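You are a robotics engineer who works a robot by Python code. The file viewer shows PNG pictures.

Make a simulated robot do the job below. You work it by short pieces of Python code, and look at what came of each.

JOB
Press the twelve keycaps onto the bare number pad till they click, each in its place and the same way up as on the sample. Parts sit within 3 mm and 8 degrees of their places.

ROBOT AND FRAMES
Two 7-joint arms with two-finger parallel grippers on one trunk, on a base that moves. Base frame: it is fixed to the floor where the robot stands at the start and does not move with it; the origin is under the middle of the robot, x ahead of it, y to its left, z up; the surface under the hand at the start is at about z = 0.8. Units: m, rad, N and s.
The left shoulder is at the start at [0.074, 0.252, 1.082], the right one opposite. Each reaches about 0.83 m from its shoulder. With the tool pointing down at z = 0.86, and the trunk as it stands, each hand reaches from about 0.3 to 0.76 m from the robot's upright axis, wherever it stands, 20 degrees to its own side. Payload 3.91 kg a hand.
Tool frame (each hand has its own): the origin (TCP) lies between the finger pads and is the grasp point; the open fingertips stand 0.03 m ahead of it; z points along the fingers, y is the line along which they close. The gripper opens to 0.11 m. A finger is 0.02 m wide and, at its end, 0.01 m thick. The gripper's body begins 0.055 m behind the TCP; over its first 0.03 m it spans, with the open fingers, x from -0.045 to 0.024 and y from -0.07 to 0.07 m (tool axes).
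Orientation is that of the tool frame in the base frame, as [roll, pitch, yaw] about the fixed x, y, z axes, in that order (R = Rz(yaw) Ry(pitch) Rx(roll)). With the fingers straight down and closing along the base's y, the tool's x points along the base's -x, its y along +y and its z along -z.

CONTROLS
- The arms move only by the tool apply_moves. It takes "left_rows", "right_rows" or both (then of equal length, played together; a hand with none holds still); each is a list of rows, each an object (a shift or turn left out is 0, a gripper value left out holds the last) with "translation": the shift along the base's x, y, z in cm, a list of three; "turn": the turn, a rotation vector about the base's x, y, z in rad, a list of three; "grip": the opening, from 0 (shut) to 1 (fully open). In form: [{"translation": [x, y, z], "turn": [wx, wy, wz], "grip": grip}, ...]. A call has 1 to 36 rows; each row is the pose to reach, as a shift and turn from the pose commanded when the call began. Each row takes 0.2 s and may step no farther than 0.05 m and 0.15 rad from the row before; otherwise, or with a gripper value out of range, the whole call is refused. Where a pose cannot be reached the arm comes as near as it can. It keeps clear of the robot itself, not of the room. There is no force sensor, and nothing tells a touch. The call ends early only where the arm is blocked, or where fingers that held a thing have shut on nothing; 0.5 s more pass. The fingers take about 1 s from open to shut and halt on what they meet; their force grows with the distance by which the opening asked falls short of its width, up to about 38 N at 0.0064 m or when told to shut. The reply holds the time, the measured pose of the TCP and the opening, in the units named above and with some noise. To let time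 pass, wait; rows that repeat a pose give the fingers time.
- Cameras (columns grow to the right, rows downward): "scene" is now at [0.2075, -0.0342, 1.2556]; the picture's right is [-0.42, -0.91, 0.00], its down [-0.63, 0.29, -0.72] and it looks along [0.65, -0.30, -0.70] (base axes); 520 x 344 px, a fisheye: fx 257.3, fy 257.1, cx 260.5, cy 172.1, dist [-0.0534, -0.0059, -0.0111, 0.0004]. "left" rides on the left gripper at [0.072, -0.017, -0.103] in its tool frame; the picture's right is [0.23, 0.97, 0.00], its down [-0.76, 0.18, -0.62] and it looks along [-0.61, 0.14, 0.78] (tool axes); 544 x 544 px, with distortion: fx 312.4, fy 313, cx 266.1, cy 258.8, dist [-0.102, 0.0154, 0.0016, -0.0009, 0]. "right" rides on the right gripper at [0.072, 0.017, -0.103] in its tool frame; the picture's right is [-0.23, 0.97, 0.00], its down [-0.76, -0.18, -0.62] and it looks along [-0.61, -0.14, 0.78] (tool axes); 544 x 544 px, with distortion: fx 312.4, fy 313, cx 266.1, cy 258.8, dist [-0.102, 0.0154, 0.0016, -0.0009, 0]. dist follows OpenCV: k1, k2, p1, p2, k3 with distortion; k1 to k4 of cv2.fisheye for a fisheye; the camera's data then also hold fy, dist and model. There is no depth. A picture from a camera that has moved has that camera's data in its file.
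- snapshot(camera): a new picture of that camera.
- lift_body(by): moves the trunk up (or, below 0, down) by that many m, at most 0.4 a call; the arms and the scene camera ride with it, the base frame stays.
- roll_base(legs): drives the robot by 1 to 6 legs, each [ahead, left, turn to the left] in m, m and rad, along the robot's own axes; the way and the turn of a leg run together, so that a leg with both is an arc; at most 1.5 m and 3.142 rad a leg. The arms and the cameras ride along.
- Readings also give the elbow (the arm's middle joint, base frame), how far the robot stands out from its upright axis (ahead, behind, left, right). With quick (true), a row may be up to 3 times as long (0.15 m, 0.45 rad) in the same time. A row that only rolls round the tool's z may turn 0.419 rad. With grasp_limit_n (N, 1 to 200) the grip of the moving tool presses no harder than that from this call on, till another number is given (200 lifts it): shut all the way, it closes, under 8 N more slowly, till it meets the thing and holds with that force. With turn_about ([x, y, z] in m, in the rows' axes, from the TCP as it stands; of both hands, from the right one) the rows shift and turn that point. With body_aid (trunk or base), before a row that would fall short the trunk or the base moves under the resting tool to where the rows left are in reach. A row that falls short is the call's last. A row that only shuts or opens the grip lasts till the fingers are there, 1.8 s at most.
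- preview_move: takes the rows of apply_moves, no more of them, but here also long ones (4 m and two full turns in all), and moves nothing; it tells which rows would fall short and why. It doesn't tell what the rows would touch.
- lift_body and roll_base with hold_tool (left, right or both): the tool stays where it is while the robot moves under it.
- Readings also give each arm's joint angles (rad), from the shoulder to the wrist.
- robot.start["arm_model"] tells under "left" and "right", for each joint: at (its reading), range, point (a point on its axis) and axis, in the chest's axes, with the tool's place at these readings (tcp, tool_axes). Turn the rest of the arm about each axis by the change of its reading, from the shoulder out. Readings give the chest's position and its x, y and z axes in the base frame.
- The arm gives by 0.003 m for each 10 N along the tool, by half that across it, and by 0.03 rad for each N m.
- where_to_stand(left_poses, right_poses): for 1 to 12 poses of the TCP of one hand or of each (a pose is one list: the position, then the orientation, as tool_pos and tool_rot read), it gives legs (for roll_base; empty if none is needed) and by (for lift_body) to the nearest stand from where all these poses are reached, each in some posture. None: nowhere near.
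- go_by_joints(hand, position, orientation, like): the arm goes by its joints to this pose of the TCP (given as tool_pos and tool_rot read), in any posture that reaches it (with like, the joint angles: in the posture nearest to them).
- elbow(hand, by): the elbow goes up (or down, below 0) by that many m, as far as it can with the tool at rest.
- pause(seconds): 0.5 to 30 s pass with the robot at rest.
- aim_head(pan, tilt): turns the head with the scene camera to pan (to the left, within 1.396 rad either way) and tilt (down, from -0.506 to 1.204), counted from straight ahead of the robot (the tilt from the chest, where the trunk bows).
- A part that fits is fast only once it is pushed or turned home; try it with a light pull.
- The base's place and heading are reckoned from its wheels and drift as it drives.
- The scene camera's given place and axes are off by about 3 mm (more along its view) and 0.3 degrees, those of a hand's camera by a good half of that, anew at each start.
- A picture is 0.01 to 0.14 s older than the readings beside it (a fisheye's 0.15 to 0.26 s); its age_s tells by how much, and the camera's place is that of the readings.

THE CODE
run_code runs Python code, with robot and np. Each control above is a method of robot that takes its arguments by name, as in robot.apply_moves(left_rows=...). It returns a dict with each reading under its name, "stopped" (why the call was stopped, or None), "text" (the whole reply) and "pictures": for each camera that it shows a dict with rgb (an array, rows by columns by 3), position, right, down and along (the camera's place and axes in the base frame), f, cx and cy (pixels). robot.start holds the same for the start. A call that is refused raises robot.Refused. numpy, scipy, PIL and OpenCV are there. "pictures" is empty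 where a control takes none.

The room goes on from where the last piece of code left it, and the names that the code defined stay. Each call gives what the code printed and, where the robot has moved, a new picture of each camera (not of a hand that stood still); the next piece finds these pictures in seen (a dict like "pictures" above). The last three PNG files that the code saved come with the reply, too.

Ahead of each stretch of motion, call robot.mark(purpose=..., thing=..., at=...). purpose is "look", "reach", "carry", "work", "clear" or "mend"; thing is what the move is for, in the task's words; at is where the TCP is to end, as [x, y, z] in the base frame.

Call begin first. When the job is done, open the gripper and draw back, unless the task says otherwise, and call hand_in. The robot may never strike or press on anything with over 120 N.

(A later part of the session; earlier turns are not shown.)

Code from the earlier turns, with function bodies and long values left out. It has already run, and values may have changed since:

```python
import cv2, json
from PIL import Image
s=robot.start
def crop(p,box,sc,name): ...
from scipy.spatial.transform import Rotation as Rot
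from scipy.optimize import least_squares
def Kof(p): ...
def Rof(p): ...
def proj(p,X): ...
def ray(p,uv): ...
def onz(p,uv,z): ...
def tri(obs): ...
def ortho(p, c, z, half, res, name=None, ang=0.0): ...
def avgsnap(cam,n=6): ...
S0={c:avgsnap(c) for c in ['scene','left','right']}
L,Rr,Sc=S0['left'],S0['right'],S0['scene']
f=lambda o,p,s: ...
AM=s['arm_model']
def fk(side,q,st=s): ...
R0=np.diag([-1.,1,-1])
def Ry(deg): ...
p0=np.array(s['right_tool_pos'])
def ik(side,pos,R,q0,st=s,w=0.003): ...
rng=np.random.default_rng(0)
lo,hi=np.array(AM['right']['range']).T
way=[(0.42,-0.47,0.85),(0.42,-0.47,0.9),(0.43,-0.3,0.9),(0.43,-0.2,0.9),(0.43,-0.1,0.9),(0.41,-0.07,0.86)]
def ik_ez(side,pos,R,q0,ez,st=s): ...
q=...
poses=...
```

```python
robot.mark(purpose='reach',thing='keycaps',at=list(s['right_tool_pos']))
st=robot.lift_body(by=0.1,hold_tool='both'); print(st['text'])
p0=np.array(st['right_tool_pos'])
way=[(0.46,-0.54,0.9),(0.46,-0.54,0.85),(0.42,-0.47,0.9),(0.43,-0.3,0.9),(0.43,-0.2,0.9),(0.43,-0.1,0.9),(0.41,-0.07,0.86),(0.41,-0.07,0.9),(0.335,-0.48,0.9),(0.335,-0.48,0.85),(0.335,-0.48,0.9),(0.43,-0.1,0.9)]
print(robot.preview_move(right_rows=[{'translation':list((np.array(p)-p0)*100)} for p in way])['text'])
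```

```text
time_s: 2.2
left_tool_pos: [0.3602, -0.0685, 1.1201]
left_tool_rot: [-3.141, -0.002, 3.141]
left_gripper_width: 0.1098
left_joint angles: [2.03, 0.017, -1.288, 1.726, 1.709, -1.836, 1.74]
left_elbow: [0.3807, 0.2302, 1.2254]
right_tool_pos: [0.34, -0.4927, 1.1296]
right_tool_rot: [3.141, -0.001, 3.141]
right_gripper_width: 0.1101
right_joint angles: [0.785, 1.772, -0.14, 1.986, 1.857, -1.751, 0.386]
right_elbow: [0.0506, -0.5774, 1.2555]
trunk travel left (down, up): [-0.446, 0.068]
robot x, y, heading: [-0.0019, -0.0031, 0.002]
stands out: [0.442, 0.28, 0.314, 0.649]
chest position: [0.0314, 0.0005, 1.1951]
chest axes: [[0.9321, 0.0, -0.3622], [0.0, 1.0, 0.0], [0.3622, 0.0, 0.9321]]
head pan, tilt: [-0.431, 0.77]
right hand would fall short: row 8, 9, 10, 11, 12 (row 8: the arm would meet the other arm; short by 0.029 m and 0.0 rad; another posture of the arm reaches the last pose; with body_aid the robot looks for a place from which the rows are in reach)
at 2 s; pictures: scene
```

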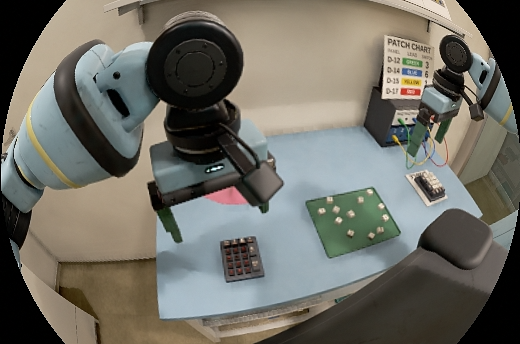

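```python
S1={c:avgsnap(c) for c in ['scene','left','right']}
def pose(st,side): return np.array(st[side+'_tool_pos'],float),Rot.from_euler('xyz',st[side+'_tool_rot']).as_matrix()
CAMT={}
for side in ['left','right']:
    p,R=pose(st,side); c=S1[side]
    CAMT[side]=(R.T@(c['position']-p),Rof(c)@R); print(side,CAMT[side])
    p,R=pose(s,side); c=S0[side]; print(R.T@(c['position']-p))
def vcam(side,p,R):
    c=dict(S1[side]); c['position']=p+R@CAMT[side][0]; M=CAMT[side][1]@R.T
    c['right'],c['down'],c['along']=M; return c
def RL(psi,t): return Rot.from_euler('z',psi,degrees=True).as_matrix()@Rot.from_euler('y',-t,degrees=True).as_matrix()@R0
pl0,Rl0=pose(st,'left')
for psi,t,tip in [(-110,45,(0.462,0.04,0.85)),(-110,55,(0.462,0.04,0.86)),(-110,40,(0.462,0.04,0.84))]:
    R=RL(psi,t); p=np.array(tip)-0.03*R[:,2]; c=vcam('left',p,R)
    print(psi,t,p,c['position'],proj(c,[[0.4288,-0.1016,0.83],[0.40,-0.076,0.83],[0.465,-0.09,0.83],[0.4288,-0.1016,0.87]]).round())
    q,e=ik('left',p,R,np.array(st['left_joint angles']),st); print(q,e,fk('left',q,st)[2][3],fk('left',q,st)[2][5])
    rv=Rot.from_matrix(R@Rl0.T).as_rotvec()
    print(robot.preview_move(left_rows=[{'translation':list((p-pl0)*100*k/6),'turn':list(rv*k/6)} for k in range(1,7)])['text'])
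```

```text
left (array([ 0.0719, -0.017 , -0.103 ]), array([[ 0.2286,  0.9735, -0.0013],
       [-0.762 ,  0.1781, -0.6226],
       [-0.6059,  0.1433,  0.7826]]))
[ 0.0727 -0.0175 -0.1035]
right (array([ 0.0723,  0.0159, -0.104 ]), array([[-0.2272,  0.9739, -0.0014],
       [-0.7608, -0.1784, -0.624 ],
       [-0.608 , -0.1407,  0.7814]]))
[ 0.0738  0.0166 -0.1046]
-110 45 [0.4693 0.0599 0.8712] [0.4956 0.182  0.8932] [[262. 230.]
 [226. 219.]
 [299. 232.]
 [255. 272.]]
[ 1.2358  0.523  -1.0637  1.528   1.6815 -1.2859 -1.1753] 0.00015456181880837955 [0.2889 0.396  1.0034] [0.5152 0.1861 1.0056]
every row is in reach
-110 55 [0.4704 0.0631 0.8772] [0.4974 0.187  0.8774] [[269. 193.]
 [232. 183.]
 [306. 197.]
 [262. 235.]]
[ 1.1146  0.4822 -0.8787  1.4637  1.7503 -1.3581 -1.2924] 0.00015638204606654264 [0.271  0.3864 0.9759] [0.5236 0.2093 0.9863]
every row is in reach
-110 40 [0.4686 0.0581 0.863 ] [0.4941 0.1779 0.8957] [[258. 253.]
 [221. 243.]
 [296. 254.]
 [252. 296.]]
[ 1.2965  0.5288 -1.1627  1.546   1.6407 -1.2519 -1.1193] 0.0001537653612743153 [0.2979 0.3966 1.0162] [0.5103 0.1728 1.0086]
every row is in reach
at 2 s; pictures: scene
```

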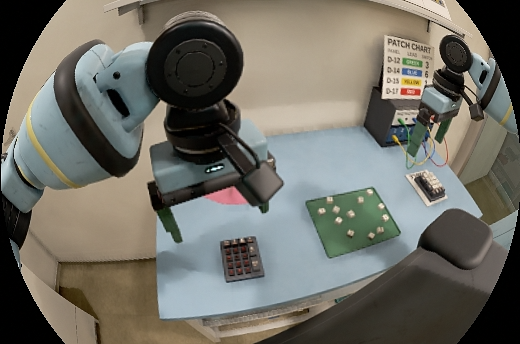

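```python
print('thing on left, on floor:',onz(L,(441,193),0.0),onz(L,(543,72),0.0))
CMD={'right':[np.array([0.34,-0.4927,1.13]),R0.copy(),1.0],'left':[np.array([0.36,-0.0675,1.12]),R0.copy(),1.0]}
LOG=[]
def mkrows(side,ps):
    p0,Rc,_=CMD[side]; rows=[]
    for p,R,g in ps:
        row={'translation':[float(v) for v in (p-p0)*100],'turn':[float(v) for v in Rot.from_matrix(R@Rc.T).as_rotvec()]}
        if g is not None: row['grip']=float(g)
        rows.append(row)
    return rows
def play(right=None,left=None,**kw):
    global last
    a={}
    if right: a['right_rows']=mkrows('right',right)
    if left: a['left_rows']=mkrows('left',left)
    r=robot.apply_moves(**a,**kw); last=r
    for side,ps in (('right',right),('left',left)):
        if ps:
            gs=[g for _,_,g in ps if g is not None]
            CMD[side]=[np.array(ps[-1][0]),ps[-1][1].copy(),gs[-1] if gs else CMD[side][2]]
            p,R=pose(r,side)
            print(side,'t',r['time_s'],'cmd',CMD[side][0],'err mm',((p-CMD[side][0])*1000).round(1),'deg',np.degrees(Rot.from_matrix(R@CMD[side][1].T).as_rotvec()).round(2),'w',r[side+'_gripper_width'],'stopped',r['stopped'])
    if r['stopped'] or 'short' in r['text']: print(r['text'])
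    LOG.append(({k:v for k,v in r.items() if k!='pictures'},[np.copy(x) for x in CMD['right']]))
    return r
def ease(n):
    u=np.arange(1,n+1)/n; return 0.5-0.5*np.cos(np.pi*u)
def slerp(Ra,Rb,u): return Rot.from_rotvec(Rot.from_matrix(Rb@Ra.T).as_rotvec()*u).as_matrix()@Ra
RLp=RL(-110,45); pLp=np.array((0.462,0.04,0.85))-0.03*RLp[:,2]
n=24
pa=CMD['left'][0]; pm=np.array([0.45,0.06,1.02])
left=[((1-u)**2*pa+2*u*(1-u)*pm+u*u*pLp,slerp(R0,RLp,u),None) for u in ease(n)]
pr=np.array([0.40,-0.45,0.99]); pb=CMD['right'][0]
right=[(pb+(pr-pb)*u,Ry(0),1-0.2*u) for u in ease(n)]
print(robot.preview_move(left_rows=mkrows('left',left),right_rows=mkrows('right',right))['text'])
robot.mark(purpose='reach',thing='keycaps',at=list(pr))
r=play(right=right,left=left); print(r['text'])
S2={c:avgsnap(c) for c in ['scene','left','right']}
print(r['pictures'].keys(), S2['right']['position'], S2['right']['sd'])
```

```text
thing on left, on floor: [0.6966 0.812  0.    ] [0.1422 0.9365 0.    ]
every row is in reach
right t 7.3 cmd [ 0.4  -0.45  0.99] err mm [ 1.3  0.4 -0.5] deg [ 0.03 -0.06 -0.03] w 0.0891 stopped None
left t 7.3 cmd [0.4693 0.0599 0.8712] err mm [-0.5  1.   0.6] deg [0.1  0.21 0.25] w 0.1098 stopped None
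time_s: 7.3
left_tool_pos: [0.4688, 0.0609, 0.8718]
left_tool_rot: [-3.136, 0.785, 1.23]
left_gripper_width: 0.1098
left_joint angles: [1.374, 0.576, -1.274, 1.531, 1.824, -1.155, -1.196]
left_elbow: [0.3006, 0.4072, 1.035]
right_tool_pos: [0.4013, -0.4496, 0.9895]
right_tool_rot: [3.141, 0.001, 3.141]
right_gripper_width: 0.0891
right_joint angles: [-0.108, 1.929, 0.239, 1.974, 1.772, -1.208, 0.494]
right_elbow: [0.132, -0.5637, 1.2813]
left joints allow a turn about the tool's z of: [1.745, -4.712]
right joints allow a turn about the tool's z of: [2.967, -3.491]
trunk travel left (down, up): [-0.446, 0.068]
robot x, y, heading: [-0.0019, -0.0031, 0.002]
stands out: [0.574, 0.28, 0.485, 0.638]
chest position: [0.0302, -0.0008, 1.1943]
chest axes: [[0.9316, 0.0, -0.3635], [0.0, 1.0, 0.0001], [0.3635, 0.0, 0.9316]]
head pan, tilt: [-0.431, 0.77]
dict_keys([]) [ 0.3265 -0.4333  1.0917] [0. 0. 0.]
at 7 s; pictures: scene, right, left
```

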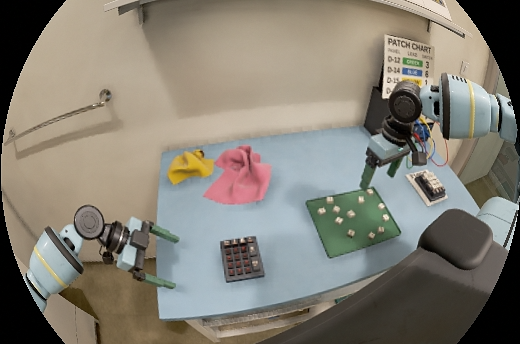

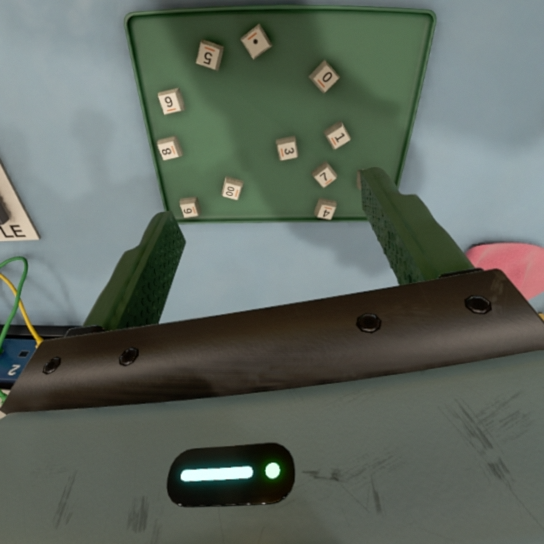

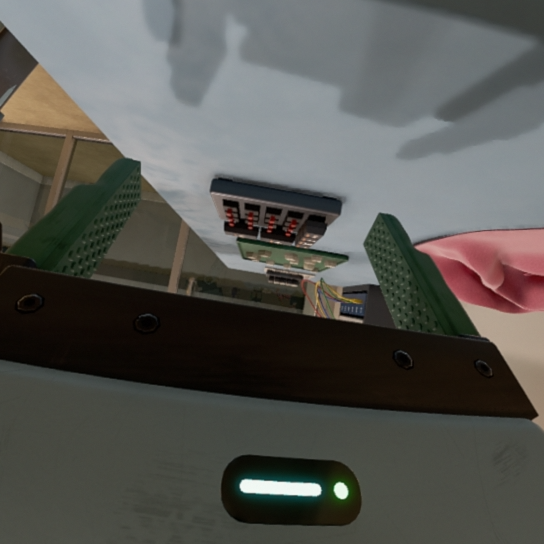

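```python
def view(p,c,half,n=1000,name=None,hv=None):
    # virtual upright pinhole view centred on world point c ; half = half width in m at that point
    c=np.array(c,float); a=c-p['position']; a/=np.linalg.norm(a)
    rt=np.cross(a,[0,0,1]); rt/=np.linalg.norm(rt); dn=np.cross(a,rt)
    res=2*half/n; m=n if hv is None else int(2*hv/res)
    U,V=np.meshgrid((np.arange(n)-(n-1)/2)*res,(np.arange(m)-(m-1)/2)*res)
    X=c+U[...,None]*rt+V[...,None]*dn; uv=proj(p,X).astype(np.float32)
    im=cv2.remap(p['rgb'],uv[...,0],uv[...,1],cv2.INTER_CUBIC)
    if name: Image.fromarray(im).save(name)
    return im,uv
def gam(im,g=0.6): return (255*(im/255.)**g).astype(np.uint8)
im,UV=view(S2['left'],(0.435,-0.10,0.825),0.075,1400,hv=0.04); Image.fromarray(gam(im)).save('a.png')
ortho(S2['right'],(0.42,-0.46),0.818,0.11,0.00018,'b.png')
crop(S2['right'],(130,140,450,340),4,'c.png')
for S,r_ in ((S0,s),(S1,st),(S2,last)):
    print(S['right']['position'],S['right']['along'],r_['right_tool_pos'],fk('right',r_['right_joint angles'],r_)[0])
print(seen['right']['position'],seen['left']['position'],S2['left']['position'])
```

```text
[ 0.2659 -0.4758  1.2346] [ 0.6059 -0.1427 -0.7827] [0.3398, -0.4924, 1.1301] [ 0.3398 -0.4924  1.1318]
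[ 0.2678 -0.4768  1.2337] [ 0.6071 -0.1406 -0.7821] [0.34, -0.4927, 1.1296] [ 0.3412 -0.4922  1.1295]
[ 0.3265 -0.4333  1.0917] [ 0.6084 -0.1411 -0.781 ] [0.4013, -0.4496, 0.9895] [ 0.4005 -0.4504  0.9898]
[ 0.3265 -0.4333  1.0917] [0.4943 0.182  0.8944] [0.4943 0.182  0.8944]
at 7 s; pictures: a.png, b.png, c.png
```

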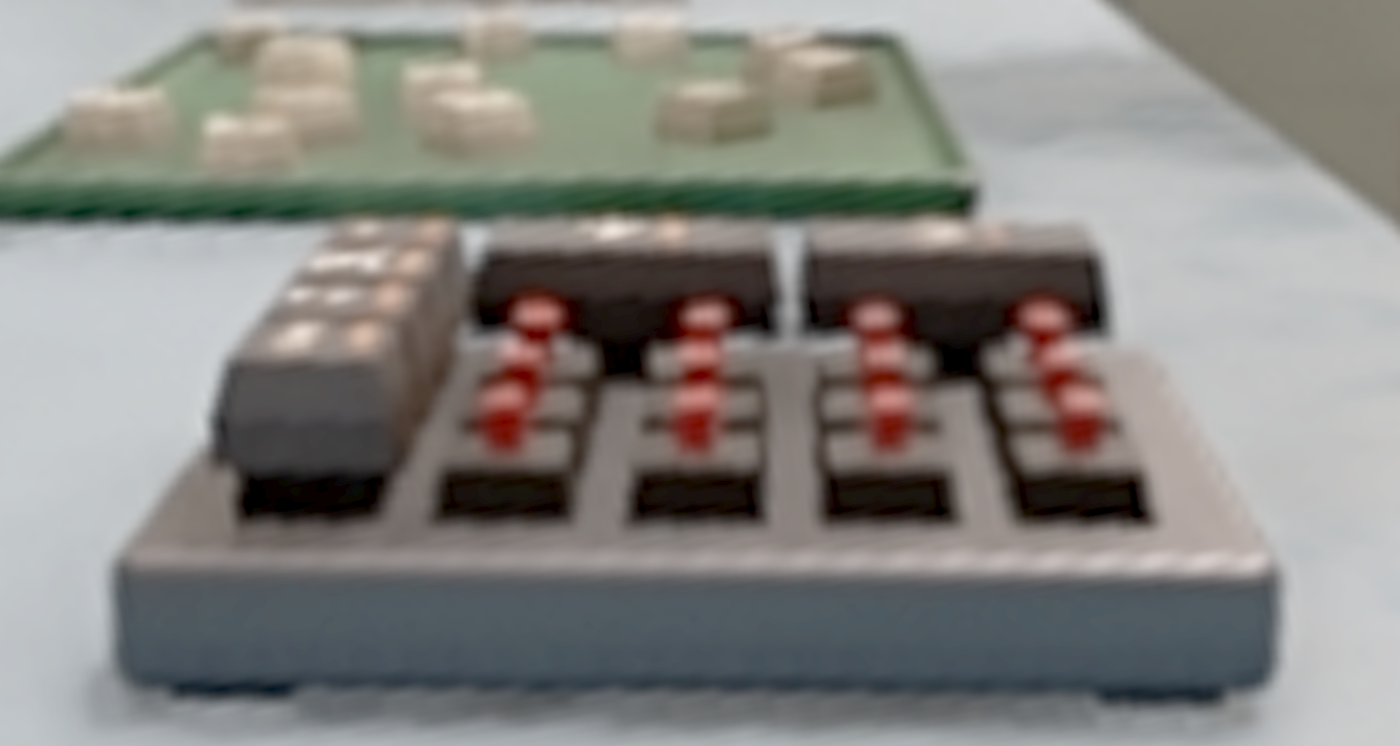

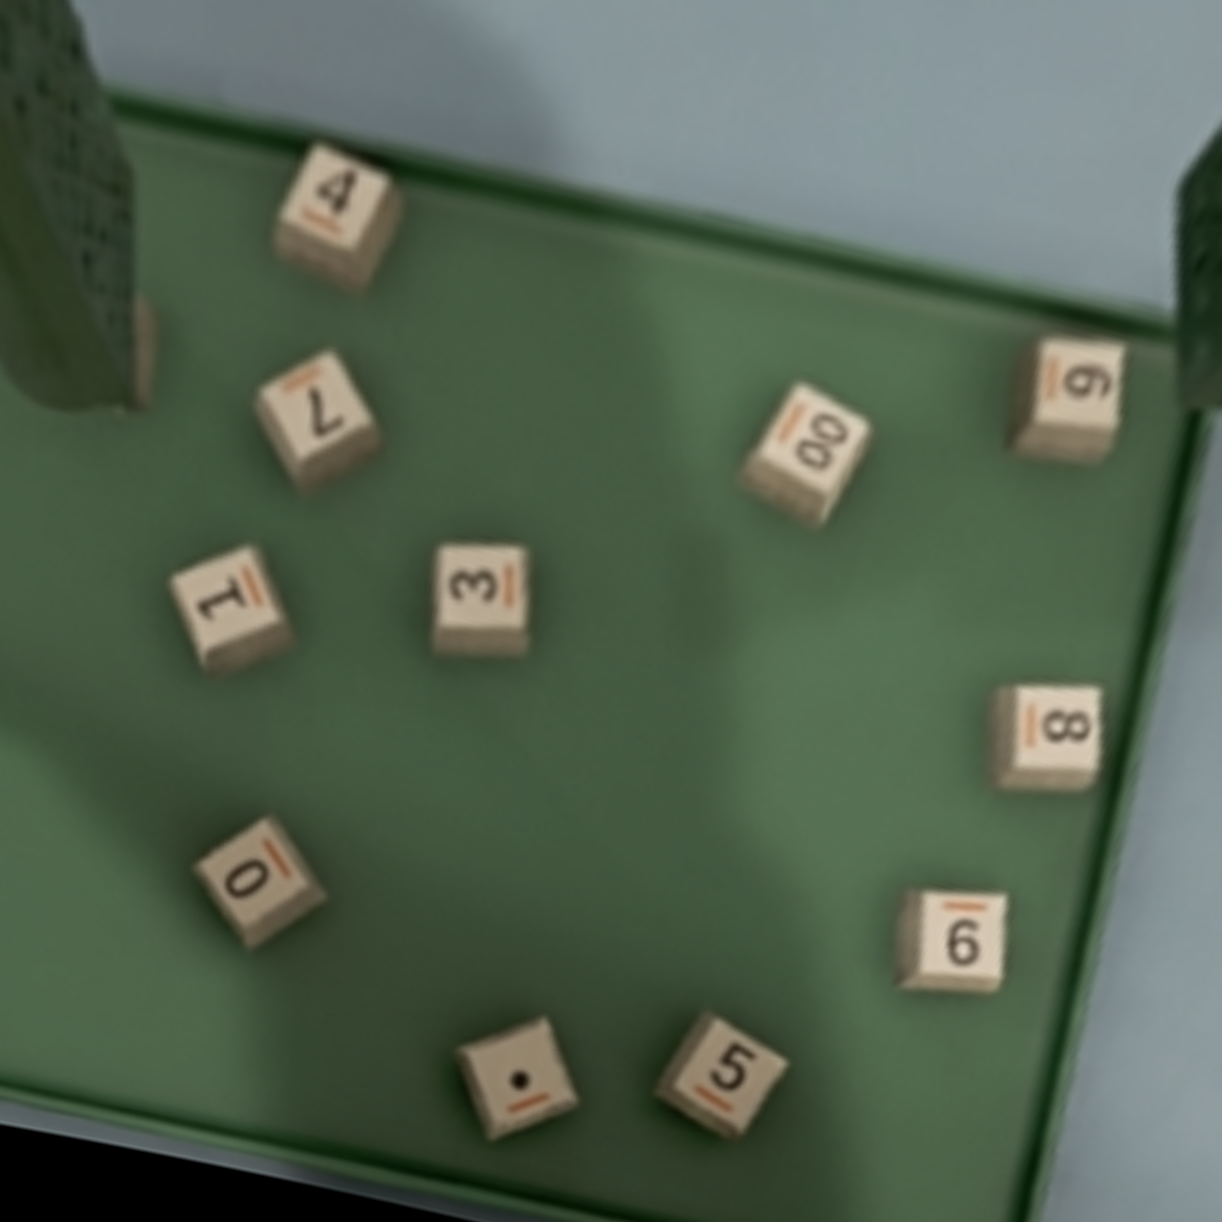

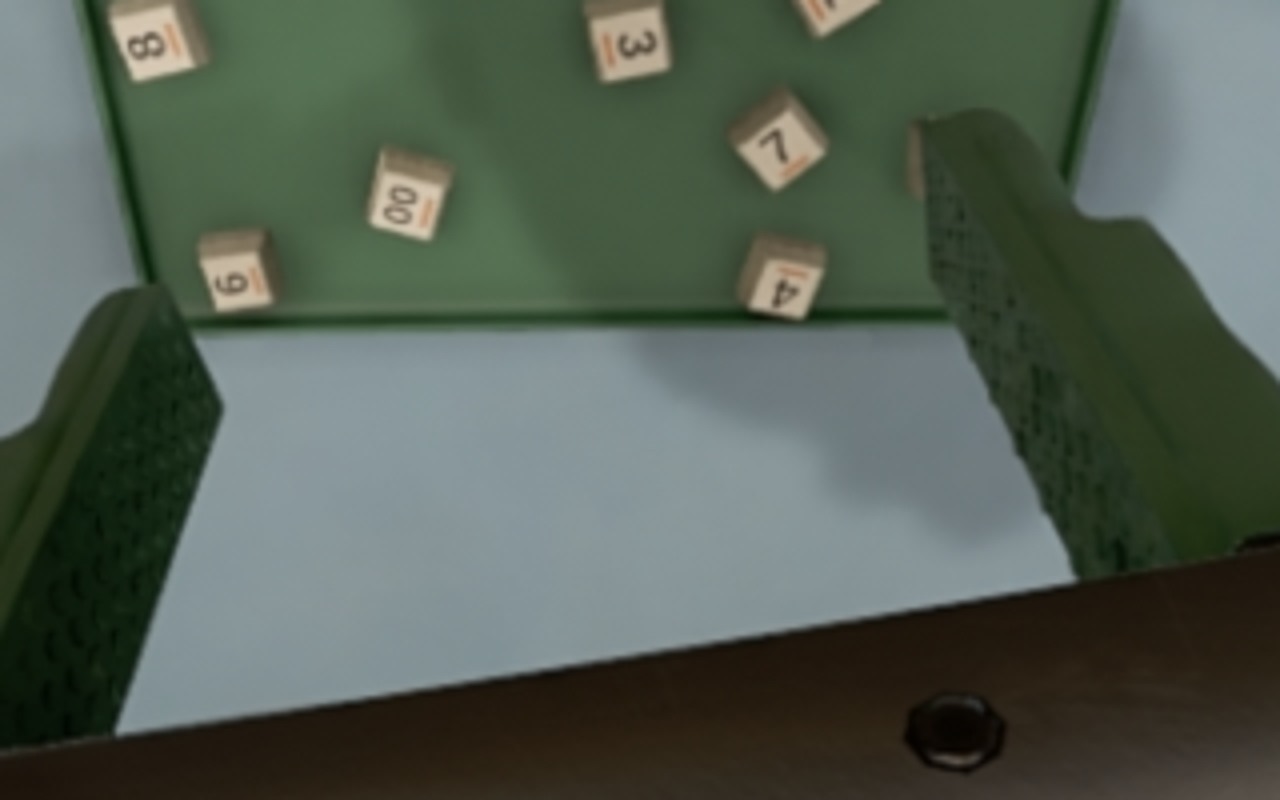

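```python
from scipy.ndimage import map_coordinates, gaussian_filter1d
from scipy.spatial import ConvexHull
SQ=np.array([[1,1],[-1,1],[-1,-1],[1,-1]],float)
def Rz(d): return Rot.from_euler('z',d,degrees=True).as_matrix()
def capverts(a=0.015,b=0.018,h1=0.006,h=0.011):
    return np.r_[np.c_[SQ*a/2,np.zeros(4)],np.c_[SQ*b/2,np.full(4,-h1)],np.c_[SQ*b/2,np.full(4,-h)]]
def edgepts(ch,A,B,rng_=2.5,n=8,sign=0,trim=0.2):
    d=B-A; l=np.linalg.norm(d); d=d/l; nr=np.array([d[1],-d[0]])
    ts=np.arange(-rng_-1,rng_+1.01,0.1); out=[]
    for u in np.linspace(trim,1-trim,n):
        P_=A+(B-A)*u
        pr=np.mean([map_coordinates(ch,((P_+k*d)[None]+ts[:,None]*nr).T[::-1],order=3,prefilter=False) for k in (-0.7,0,0.7)],0)
        g=np.gradient(pr)*10; g=np.abs(g) if sign==0 else g*sign
        i=10+np.argmax(g[10:-10]); out.append(np.r_[P_+ts[i]*nr,g[i]])
    return np.array(out)
def linedist(A,B,Q):
    d=(B-A)/np.linalg.norm(B-A); return (Q[:,0]-A[0])*d[1]-(Q[:,1]-A[1])*d[0]
o2=lambda u,v:(0.42-(v-611)*0.00018,-0.46-(u-611)*0.00018)
caps={'4':(*o2(335,198),-30),'7':(*o2(313,404),-152),'1':(*o2(228,597),112),'3':(*o2(482,585),90),'00':(*o2(816,437),-122),'9':(*o2(1080,380),-92),'8':(*o2(1058,727),-90),'6':(*o2(962,934),178),'0':(*o2(253,874),125),'.':(*o2(519,1078),20),'5':(*o2(729,1073),-33),'2':(0.4706,-0.3669,-3)}
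def capedges(p,V,rng_=2.5):
    uv=proj(p,V); rgb=p['rgb'].astype(float); lum=rgb@[0.3,0.59,0.11]; E=[]
    hv=list(ConvexHull(uv).vertices); prs=[(hv[i],hv[(i+1)%len(hv)]) for i in range(len(hv))]
    for i in range(4):
        e=(i,(i+1)%4)
        if e not in prs and e[::-1] not in prs: prs.append(e)
    c=uv[:4].mean(0)
    for i,j in prs:
        if np.linalg.norm(uv[i]-uv[j])<7 or abs(V[i,2]-V[j,2])>0.002: continue
        if linedist(uv[i],uv[j],c[None])[0]>0: i,j=j,i
        E.append((i,j,edgepts(lum,uv[i],uv[j],rng_,5,-1)))
    return E
def fitcap(p,x0,z,a=0.015,it=3,toponly=True):
    x=np.array(list(x0)+[a],float)
    Vf=lambda x:capverts(x[3])@Rz(x[2]).T+[x[0],x[1],z]
    for k in range(it):
        E=[e for e in capedges(p,Vf(x),3 if k==0 else 1.5) if e[0]<4 and e[1]<4]
        def res(x):
            uv=proj(p,Vf(x)); return np.concatenate([linedist(uv[i],uv[j],Q) for i,j,Q in E])
        o=least_squares(res,x,x_scale=[1e-3,1e-3,3,1e-3],loss='soft_l1',f_scale=0.3); x=o.x
    return x,np.std(o.fun)
F2={};F0={}
for k,v in caps.items():
    F0[k]=fitcap(S0['right'],v,0.818)
    if k!='2': F2[k]=fitcap(S2['right'],v,0.818)
    print(k,F0[k],F2.get(k))
def prev(way):
    return robot.preview_move(right_rows=mkrows('right',[(np.array(p),Ry(y),None) for p,y in way]))['text']
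print(prev([((0.335,-0.48,0.88),-33),((0.335,-0.48,0.845),-33),((0.335,-0.48,0.89),-33),((0.4,-0.3,0.9),-20),((0.44,-0.1,0.89),-13),((0.44,-0.1,0.86),-13)]))
for ez in [1.0,1.04,1.08,1.12]:
  for pos in [(0.335,-0.48,0.88),(0.44,-0.1,0.89)]:
    q,e=ik_ez('right',np.array(pos),Ry(-33),np.array([0.6,1.0,0,2,1.4,-1.7,1.1]),ez,last); print(ez,q,e)
```

```text
4 (array([  0.4945,  -0.4108, -24.646 ,   0.0153]), np.float64(0.09728624172360303)) (array([  0.4944,  -0.4102, -26.0604,   0.0149]), np.float64(0.1209065660889722))
7 (array([   0.4566,   -0.4069, -152.0779,    0.0157]), np.float64(0.154967767764326)) (array([   0.4571,   -0.4069, -150.7749,    0.0148]), np.float64(0.09151101540859106))
1 (array([  0.4219,  -0.391 , 113.0639,   0.0153]), np.float64(0.1637128701971762)) (array([  0.4222,  -0.3906, 111.9736,   0.015 ]), np.float64(0.29113049467321506))
3 (array([ 0.424 , -0.4374, 89.8118,  0.0151]), np.float64(0.09716969021904993)) (array([ 0.4244, -0.4367, 90.5079,  0.0151]), np.float64(0.3522156472357829))
00 (array([   0.4508,   -0.4977, -121.2101,    0.0153]), np.float64(0.09406768189438519)) (array([   0.4509,   -0.4967, -119.2337,    0.0153]), np.float64(0.35744597814865875))
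9 (array([  0.461 ,  -0.5461, -94.1458,   0.0156]), np.float64(0.11623501410543835)) (array([  0.4611,  -0.5443, -94.7335,   0.0149]), np.float64(0.1104161610248837))
8 (array([  0.3984,  -0.5421, -91.0965,   0.0152]), np.float64(0.2070478710886051)) (array([  0.399 ,  -0.5405, -90.899 ,   0.0148]), np.float64(0.10902292573723424))
6 (array([  0.3606,  -0.5248, 176.2181,   0.0152]), np.float64(0.08820987813996373)) (array([  0.3617,  -0.5233, 177.3413,   0.0147]), np.float64(0.05346685153858889))
0 (array([  0.3719,  -0.3961, 125.376 ,   0.0156]), np.float64(0.278813060063939)) (array([  0.3727,  -0.3957, 123.5046,   0.0146]), np.float64(0.47344777573234864))
. (array([ 0.335 , -0.4442, 20.1558,  0.0154]), np.float64(0.1243812567681545)) (array([ 0.336 , -0.444 , 21.5231,  0.0158]), np.float64(0.64076969401214))
5 (array([  0.3353,  -0.4821, -32.9046,   0.0153]), np.float64(0.2644676731363029)) (array([  0.3365,  -0.4814, -32.1006,   0.0149]), np.float64(0.1076822718652954))
2 (array([ 0.4705, -0.3664, -5.7599,  0.0153]), np.float64(0.1207553501434077)) None
every row is in reach
1.0 [ 0.1619  0.957   0.2761  2.0518  1.034  -1.8503  0.8274] 1.9351144450181834e-06
1.0 [ 1.2603  0.4192 -1.0577  1.8508  1.0042 -1.8863  1.7516] 5.3317880233722335e-06
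1.04 [ 0.0892  1.1004  0.2365  2.0518  1.1342 -1.7098  0.9033] 1.542968273520414e-06
1.04 [ 1.4153  0.4809 -1.2522  1.8507  1.1357 -1.7425  1.8325] 7.666852179334994e-06
1.08 [ 0.0101  1.2361  0.2136  2.0517  1.2176 -1.5721  0.9608] 2.739025068928879e-06
1.08 [ 1.5713  0.512  -1.4436  1.8506  1.2446 -1.6022  1.8888] 9.670934526411662e-06
1.12 [-0.1014  1.3682  0.2283  2.0517  1.2915 -1.4343  1.0059] 5.601339473376161e-06
1.12 [ 1.7265  0.5164 -1.6326  1.8506  1.3422 -1.4625  1.9285] 1.1454533079757583e-05
at 7 s; pictures: scene
```

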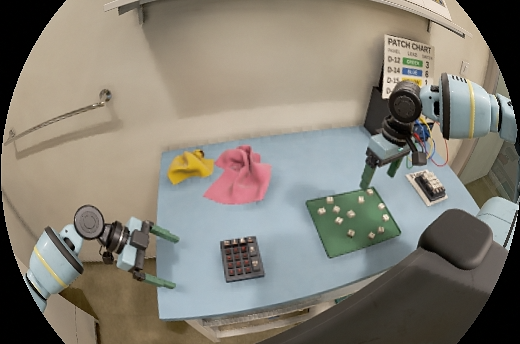

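```python
YAW=0.0
def bez(P_,u):
    P_=[np.array(p,float) for p in P_]
    while len(P_)>1: P_=[a*(1-u)+b*u for a,b in zip(P_[:-1],P_[1:])]
    return P_[0]
def curve(ctrl,yaw,g=None,vmax=0.044,nmin=3,start=None,y0=None,gfrom=0.0):
    pa=CMD['right'][0] if start is None else start; y0=YAW if y0 is None else y0
    for n in range(nmin,37):
        us=np.r_[0,0.7*ease(n)+0.3*np.arange(1,n+1)/n]
        ps=np.array([bez([pa]+list(ctrl),u) for u in us]); ys=y0+(yaw-y0)*np.r_[0,ease(n)]
        if np.linalg.norm(np.diff(ps,axis=0),axis=1).max()<=vmax and np.radians(np.abs(np.diff(ys)).max())<=0.145: break
    return [(p,Ry(y),g if u>=gfrom else None) for p,y,u in zip(ps[1:],ys[1:],us[1:])]
def go(ctrl,yaw=None,g=None,kw={},**k):
    global YAW
    yaw=YAW if yaw is None else yaw
    r=play(right=curve(ctrl,yaw,g,**k),**kw); YAW=yaw; return r
SH=[]
def shots(tag,cams=('right','left')):
    d={c:avgsnap(c,5) for c in cams}; d['cmd']=(CMD['right'][0].copy(),CMD['right'][1].copy()); d['yaw']=YAW; d['tag']=tag; d['read']={k:v for k,v in last.items() if k!='pictures'}
    SH.append(d); return d
GO=0.027/0.11
tgt=np.array([0.3365,-0.4814,0.868])
robot.mark(purpose='reach',thing='keycap 5',at=[0.3365,-0.4814,0.844])
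r=go([tgt+[0,0,0.05],tgt],-32.3,GO,nmin=8); print(r['text'])
H=shots('hover5')
print(H['right']['position'], vcam('right',*H['cmd'])['position'])
crop(H['right'],(190,110,370,260),7,'a.png')
im,UV=view(H['left'],(0.3365,-0.4814,0.83),0.05,1000,hv=0.035); Image.fromarray(gam(im)).save('b.png')
```

```text
right t 9.4 cmd [ 0.3365 -0.4814  0.868 ] err mm [-0.3  1.6  0.9] deg [ 0.03 -0.02 -0.39] w 0.0265 stopped None
time_s: 9.4
left_tool_pos: [0.4689, 0.0609, 0.872]
left_tool_rot: [-3.136, 0.785, 1.232]
left_gripper_width: 0.1098
left_joint angles: [1.374, 0.576, -1.274, 1.531, 1.824, -1.155, -1.194]
left_elbow: [0.3006, 0.4072, 1.035]
right_tool_pos: [0.3362, -0.4798, 0.8689]
right_tool_rot: [3.141, 0.0, 2.571]
right_gripper_width: 0.0265
right_joint angles: [0.176, 1.644, -0.278, 2.033, 1.417, -1.117, 1.065]
right_elbow: [0.0819, -0.5853, 1.1985]
right joints allow a turn about the tool's z of: [1.92, -4.014]
trunk travel left (down, up): [-0.446, 0.068]
robot x, y, heading: [-0.0019, -0.0031, 0.002]
stands out: [0.573, 0.28, 0.485, 0.652]
chest position: [0.0301, -0.0008, 1.1943]
chest axes: [[0.9316, 0.0, -0.3635], [0.0, 1.0, 0.0], [0.3635, 0.0, 0.9316]]
head pan, tilt: [-0.431, 0.77]
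[ 0.2827 -0.4274  0.9727] [ 0.2839 -0.4293  0.972 ]
at 9 s; pictures: scene, right, a.png, b.png
```

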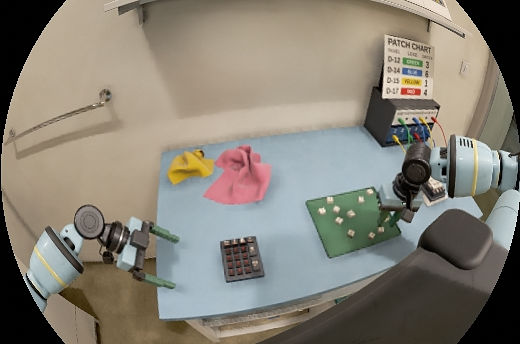

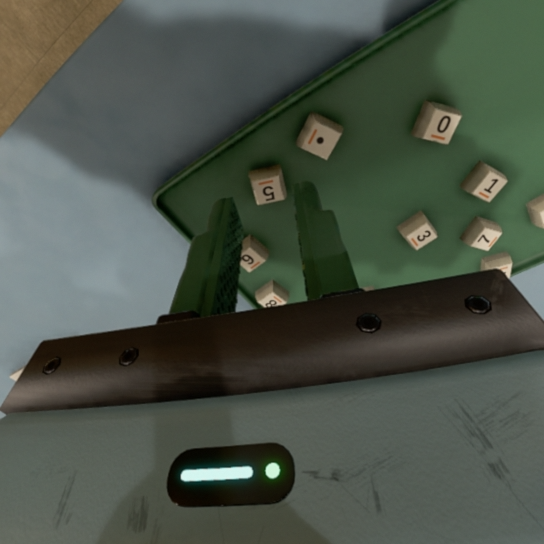

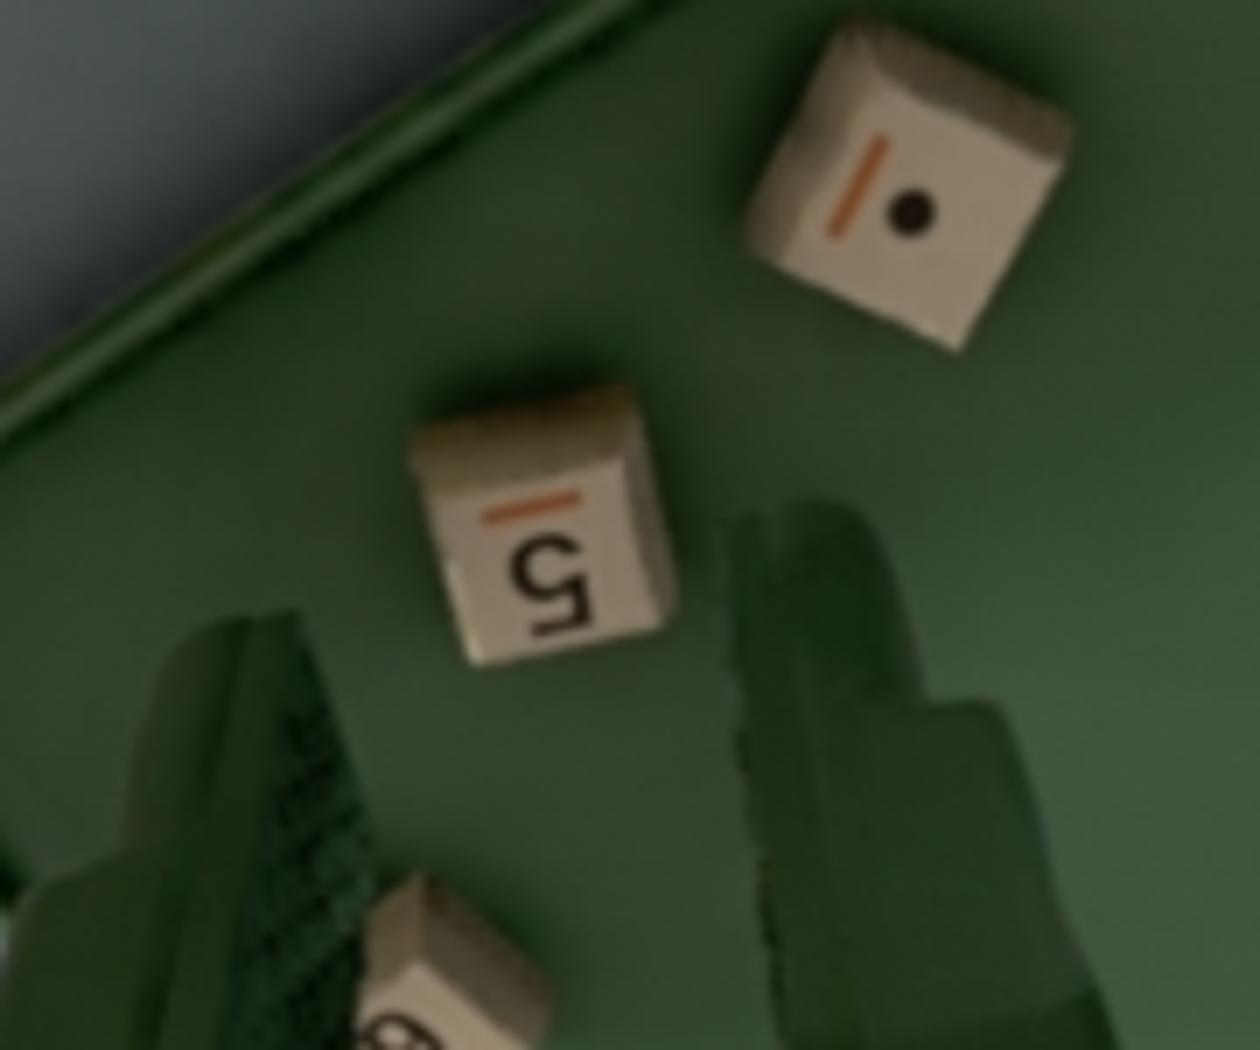

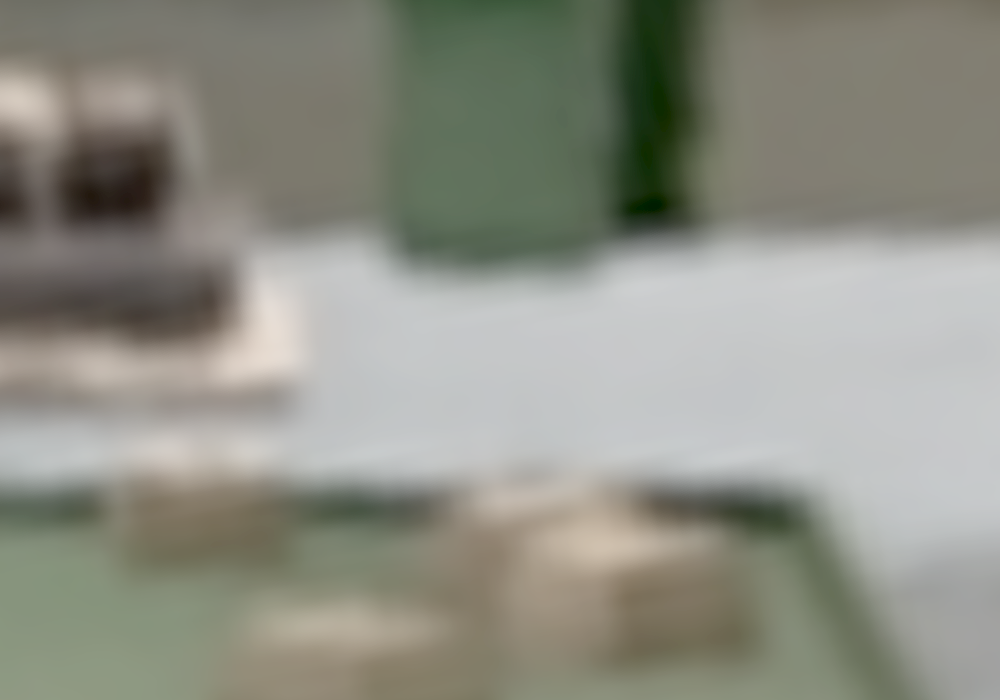

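```python
def capfeat(p,x,z,dbg=False):
    # centroids of bar and legend -> pixel coords
    res=0.0001; im=ortho(p,x[:2],z,0.0068,res,ang=np.radians(x[2])).astype(float); n=im.shape[0]
    w=np.percentile(im.reshape(-1,3),70,axis=0); d=np.clip(1-im[...,2]/w[2]-0.08,0,None)
    i=(np.arange(n)-(n-1)/2)*res; U,V=np.meshgrid(i,i); out=[]
    for m in ((V>0.0036)&(abs(U)<0.0056),(V<0.0034)&(abs(U)<0.0060)&(V>-0.0062)):
        ww=d*m; u=(ww*U).sum()/ww.sum(); v=(ww*V).sum()/ww.sum()
        out.append(np.r_[x[:2],z]+Rz(x[2])@[-v,-u,0])
        if dbg: print(round(-v*1e3,2),round(-u*1e3,2),end=' | ')
    return proj(p,np.array(out))
views=[(S0['right'],s,list(caps),(np.array([0.34,-0.4927,1.13]),R0)),(S1['right'],st,list(caps),(np.array([0.34,-0.4927,1.13]),R0)),(S2['right'],LOG[0][0],[k for k in caps if k!='2'],LOG[0][1][:2]),(H['right'],H['read'],['5','.','0','1','3','7'],H['cmd'])]
OB=[]
for p,rd,ks,cm in views:
    ob={}
    for k in ks:
        x0=(F2.get(k) or F0[k])[0][:3].copy()
        x0[:2]=onz(S2['right'],proj(S2['right'],[x0[0],x0[1],0.818]),0.815)[:2]
        x,e=fitcap(p,x0,0.815,it=4); ob[k]=capfeat(p,x,0.815,p is H['right'])
        if p is H['right']: print(k,x,e)
    OB.append(ob)
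keys=list(caps)
X0=np.array([onz(S0['right'],OB[0][k],0.815)[:,:2] for k in keys])
def pert(p,d):
    c=dict(p); c['position']=p['position']+d[:3]; M=Rof(p)@Rot.from_rotvec(d[3:]).as_matrix().T; c['right'],c['down'],c['along']=M; return c
def res(v):
    z=v[0]; D=v[1:25].reshape(4,6); X=v[25:].reshape(12,2,2); out=[]
    for (p,rd,ks,cm),ob,d in zip(views,OB,D):
        c=pert(p,d)
        for k in ks: out.append(((proj(c,np.c_[X[keys.index(k)],[z,z]])-ob[k])/0.2).ravel())
        out.append(d/np.r_[[0.001]*3,[0.002]*3])
    return np.concatenate(out)
o=least_squares(res,np.r_[0.815,np.zeros(24),X0.ravel()],x_scale=1e-3,loss='soft_l1')
print('z',o.x[0],'rms',np.std(o.fun),'sd z',np.sqrt(np.linalg.inv(o.jac.T@o.jac)[0,0])); print(o.x[1:25].reshape(4,6)*1000)
for (p,rd,ks,cm),d in zip(views,o.x[1:25].reshape(4,6)):
    c=pert(p,d)
    for nm,(pp,R) in (('read',pose(rd,'right')),('cmd',cm),('fk',fk('right',rd['right_joint angles'],rd)[:2])): print(nm,R.T@(p['position']-pp),R.T@p['along'],end=' ')
    print()
# finger tip corners in the tool frame
def tcam(p):
    c=dict(p); c['position']=np.array([0.072,0.017,-0.103]); c['right'],c['down'],c['along']=CAMT['right'][1]; return c
for w,p in ((0.0891,S2['right']),(0.0265,H['right'])):
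    print(w,proj(tcam(p),[[0.01,-w/2,0.03],[-0.01,-w/2,0.03],[0.01,w/2,0.03],[-0.01,w/2,0.03]]))
print([f((130,140),q,4) for q in [(160,283),(225,408),(918,120),(928,272)]],[f((190,110),q,7) for q in [(297,608),(380,845),(724,517)]])
```

```text
-5.14 0.24 | 1.51 0.38 | 5 [  0.3371  -0.4825 -32.6234   0.0151] 0.3092661818276784
-5.04 0.11 | -0.64 0.05 | . [ 0.337  -0.4436 20.4763  0.0151] 0.2496393934919574
-5.12 -0.1 | 1.55 -0.16 | 0 [  0.3744  -0.3948 124.8298   0.0149] 0.1677174049977671
-5.33 -0.32 | 0.94 -0.32 | 1 [  0.4255  -0.3896 112.3319   0.0151] 0.2744258597809767
-5.23 -0.42 | 1.41 -0.73 | 3 [ 0.4275 -0.4366 89.0312  0.0149] 0.31664217102793984
-5.64 0.42 | 2.44 0.06 | 7 [   0.4611   -0.406  -150.7514    0.015 ] 0.10276191730351367
z 0.8163011987884685 rms 0.5303494058153351 sd z 0.0019535216910045844
[[ 0.7125  0.2974 -0.0418  0.1753 -1.024  -0.1191]
 [-1.2172  0.1191 -0.3471 -0.1541  1.1868  0.6922]
 [ 0.1721 -0.1122  1.7184  0.0774  0.0871 -0.703 ]
 [ 0.0227 -0.3052 -0.5691 -0.0202  0.5851  0.2113]]
read [ 0.0738  0.0166 -0.1046] [-0.6052 -0.1428  0.7832] cmd [ 0.0741  0.0169 -0.1046] [-0.6059 -0.1427  0.7827] fk [ 0.0737  0.0165 -0.1029] [-0.6044 -0.1424  0.7839] 
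read [ 0.0723  0.0159 -0.104 ] [-0.608  -0.1407  0.7814] cmd [ 0.0722  0.0159 -0.1037] [-0.6071 -0.1406  0.7821] fk [ 0.0737  0.0153 -0.104 ] [-0.6094 -0.1395  0.7805] 
read [ 0.0747  0.0163 -0.1023] [-0.6077 -0.1412  0.7815] cmd [ 0.0735  0.0167 -0.1017] [-0.6084 -0.1411  0.781 ] fk [ 0.0739  0.0172 -0.1019] [-0.6076 -0.1418  0.7815] 
read [ 0.0733  0.0153 -0.1038] [-0.6068 -0.1408  0.7822] cmd [ 0.0743  0.0169 -0.1047] [-0.6059 -0.1445  0.7823] fk [ 0.073   0.017  -0.1046] [-0.6086 -0.1398  0.781 ] 
0.0891 [[171.5028 207.7283]
 [186.7933 240.3916]
 [356.6701 168.0505]
 [359.1641 206.2573]]
0.0265 [[232.9517 193.9205]
 [244.3431 228.7146]
 [288.4187 182.0023]
 [295.9294 218.4859]]
[array([169.5 , 210.25]), array([185.75, 241.5 ]), array([359. , 169.5]), array([361.5, 207.5])] [array([231.9286, 196.3571]), array([243.7857, 230.2143]), array([292.9286, 183.3571])]
at 9 s; pictures: none, as the robot has not moved
```

```python
Rm=Rot.from_matrix([Rof(p)@cm[1] for p,rd,ks,cm in views]+[Rof(p)@fk('right',rd['right_joint angles'],rd)[1] for p,rd,ks,cm in views]).mean().as_matrix(); print(Rm)
CAMT['right']=(np.array([0.0733,0.0165,-0.1035]),Rm)
def tcam(p):
    c=dict(p); c['position']=CAMT['right'][0]; c['right'],c['down'],c['along']=CAMT['right'][1]; return c
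def ccam(H):
    c=vcam('right',*H['cmd']); c['rgb']=H['right']['rgb']; return c
for w,p in ((0.0891+.002,S2['right']),(0.0265+.002,H['right'])):
    print(w,proj(tcam(p),[[0.0097,-w/2,0.03],[-0.0097,-w/2,0.03],[0.0097,w/2,0.03],[-0.0097,w/2,0.03]]).round(1).tolist())
ZC=0.8148
x,e=fitcap(ccam(H),[0.337,-0.4825,-32.6],ZC,it=4); print(x,e)
tgt=np.array([x[0],x[1],ZC+0.026])
r=go([tgt+[0,0,0.012],tgt],nmin=4)
H=shots('at5')
print(fitcap(ccam(H),x[:3],ZC,it=4))
def show(H,c=None,box=(195,130,345,270),half=0.04):
    Image.fromarray(gam(H['right']['rgb'])).crop(box).resize(((box[2]-box[0])*7,(box[3]-box[1])*7),Image.BICUBIC).save('a.png')
    c=H['cmd'][0]-[0,0,0.033] if c is None else c
    im,UV=view(H['left'],c,half,1000,hv=half*0.7); Image.fromarray(gam(im)).save('b.png'); return UV
UV=show(H)
```

```text
[[-0.2276  0.9738 -0.0005]
 [-0.7613 -0.1782 -0.6234]
 [-0.6072 -0.1415  0.7819]]
0.0911 [[172.5, 210.5], [187.2, 241.8], [360.3, 170.5], [362.4, 207.2]]
0.028499999999999998 [[233.3, 196.9], [244.3, 230.2], [292.5, 184.2], [299.5, 219.3]]
[  0.3379  -0.4828 -32.433    0.015 ] 0.31105484021082874
right t 10.5 cmd [ 0.3379 -0.4828  0.8408] err mm [0.9 0.8 0. ] deg [-0.03  0.02 -0.22] w 0.0265 stopped None
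(array([  0.3361,  -0.4822, -31.2151,   0.0151]), np.float64(0.6190985532925763))
at 11 s; pictures: scene, right, a.png, b.png
```

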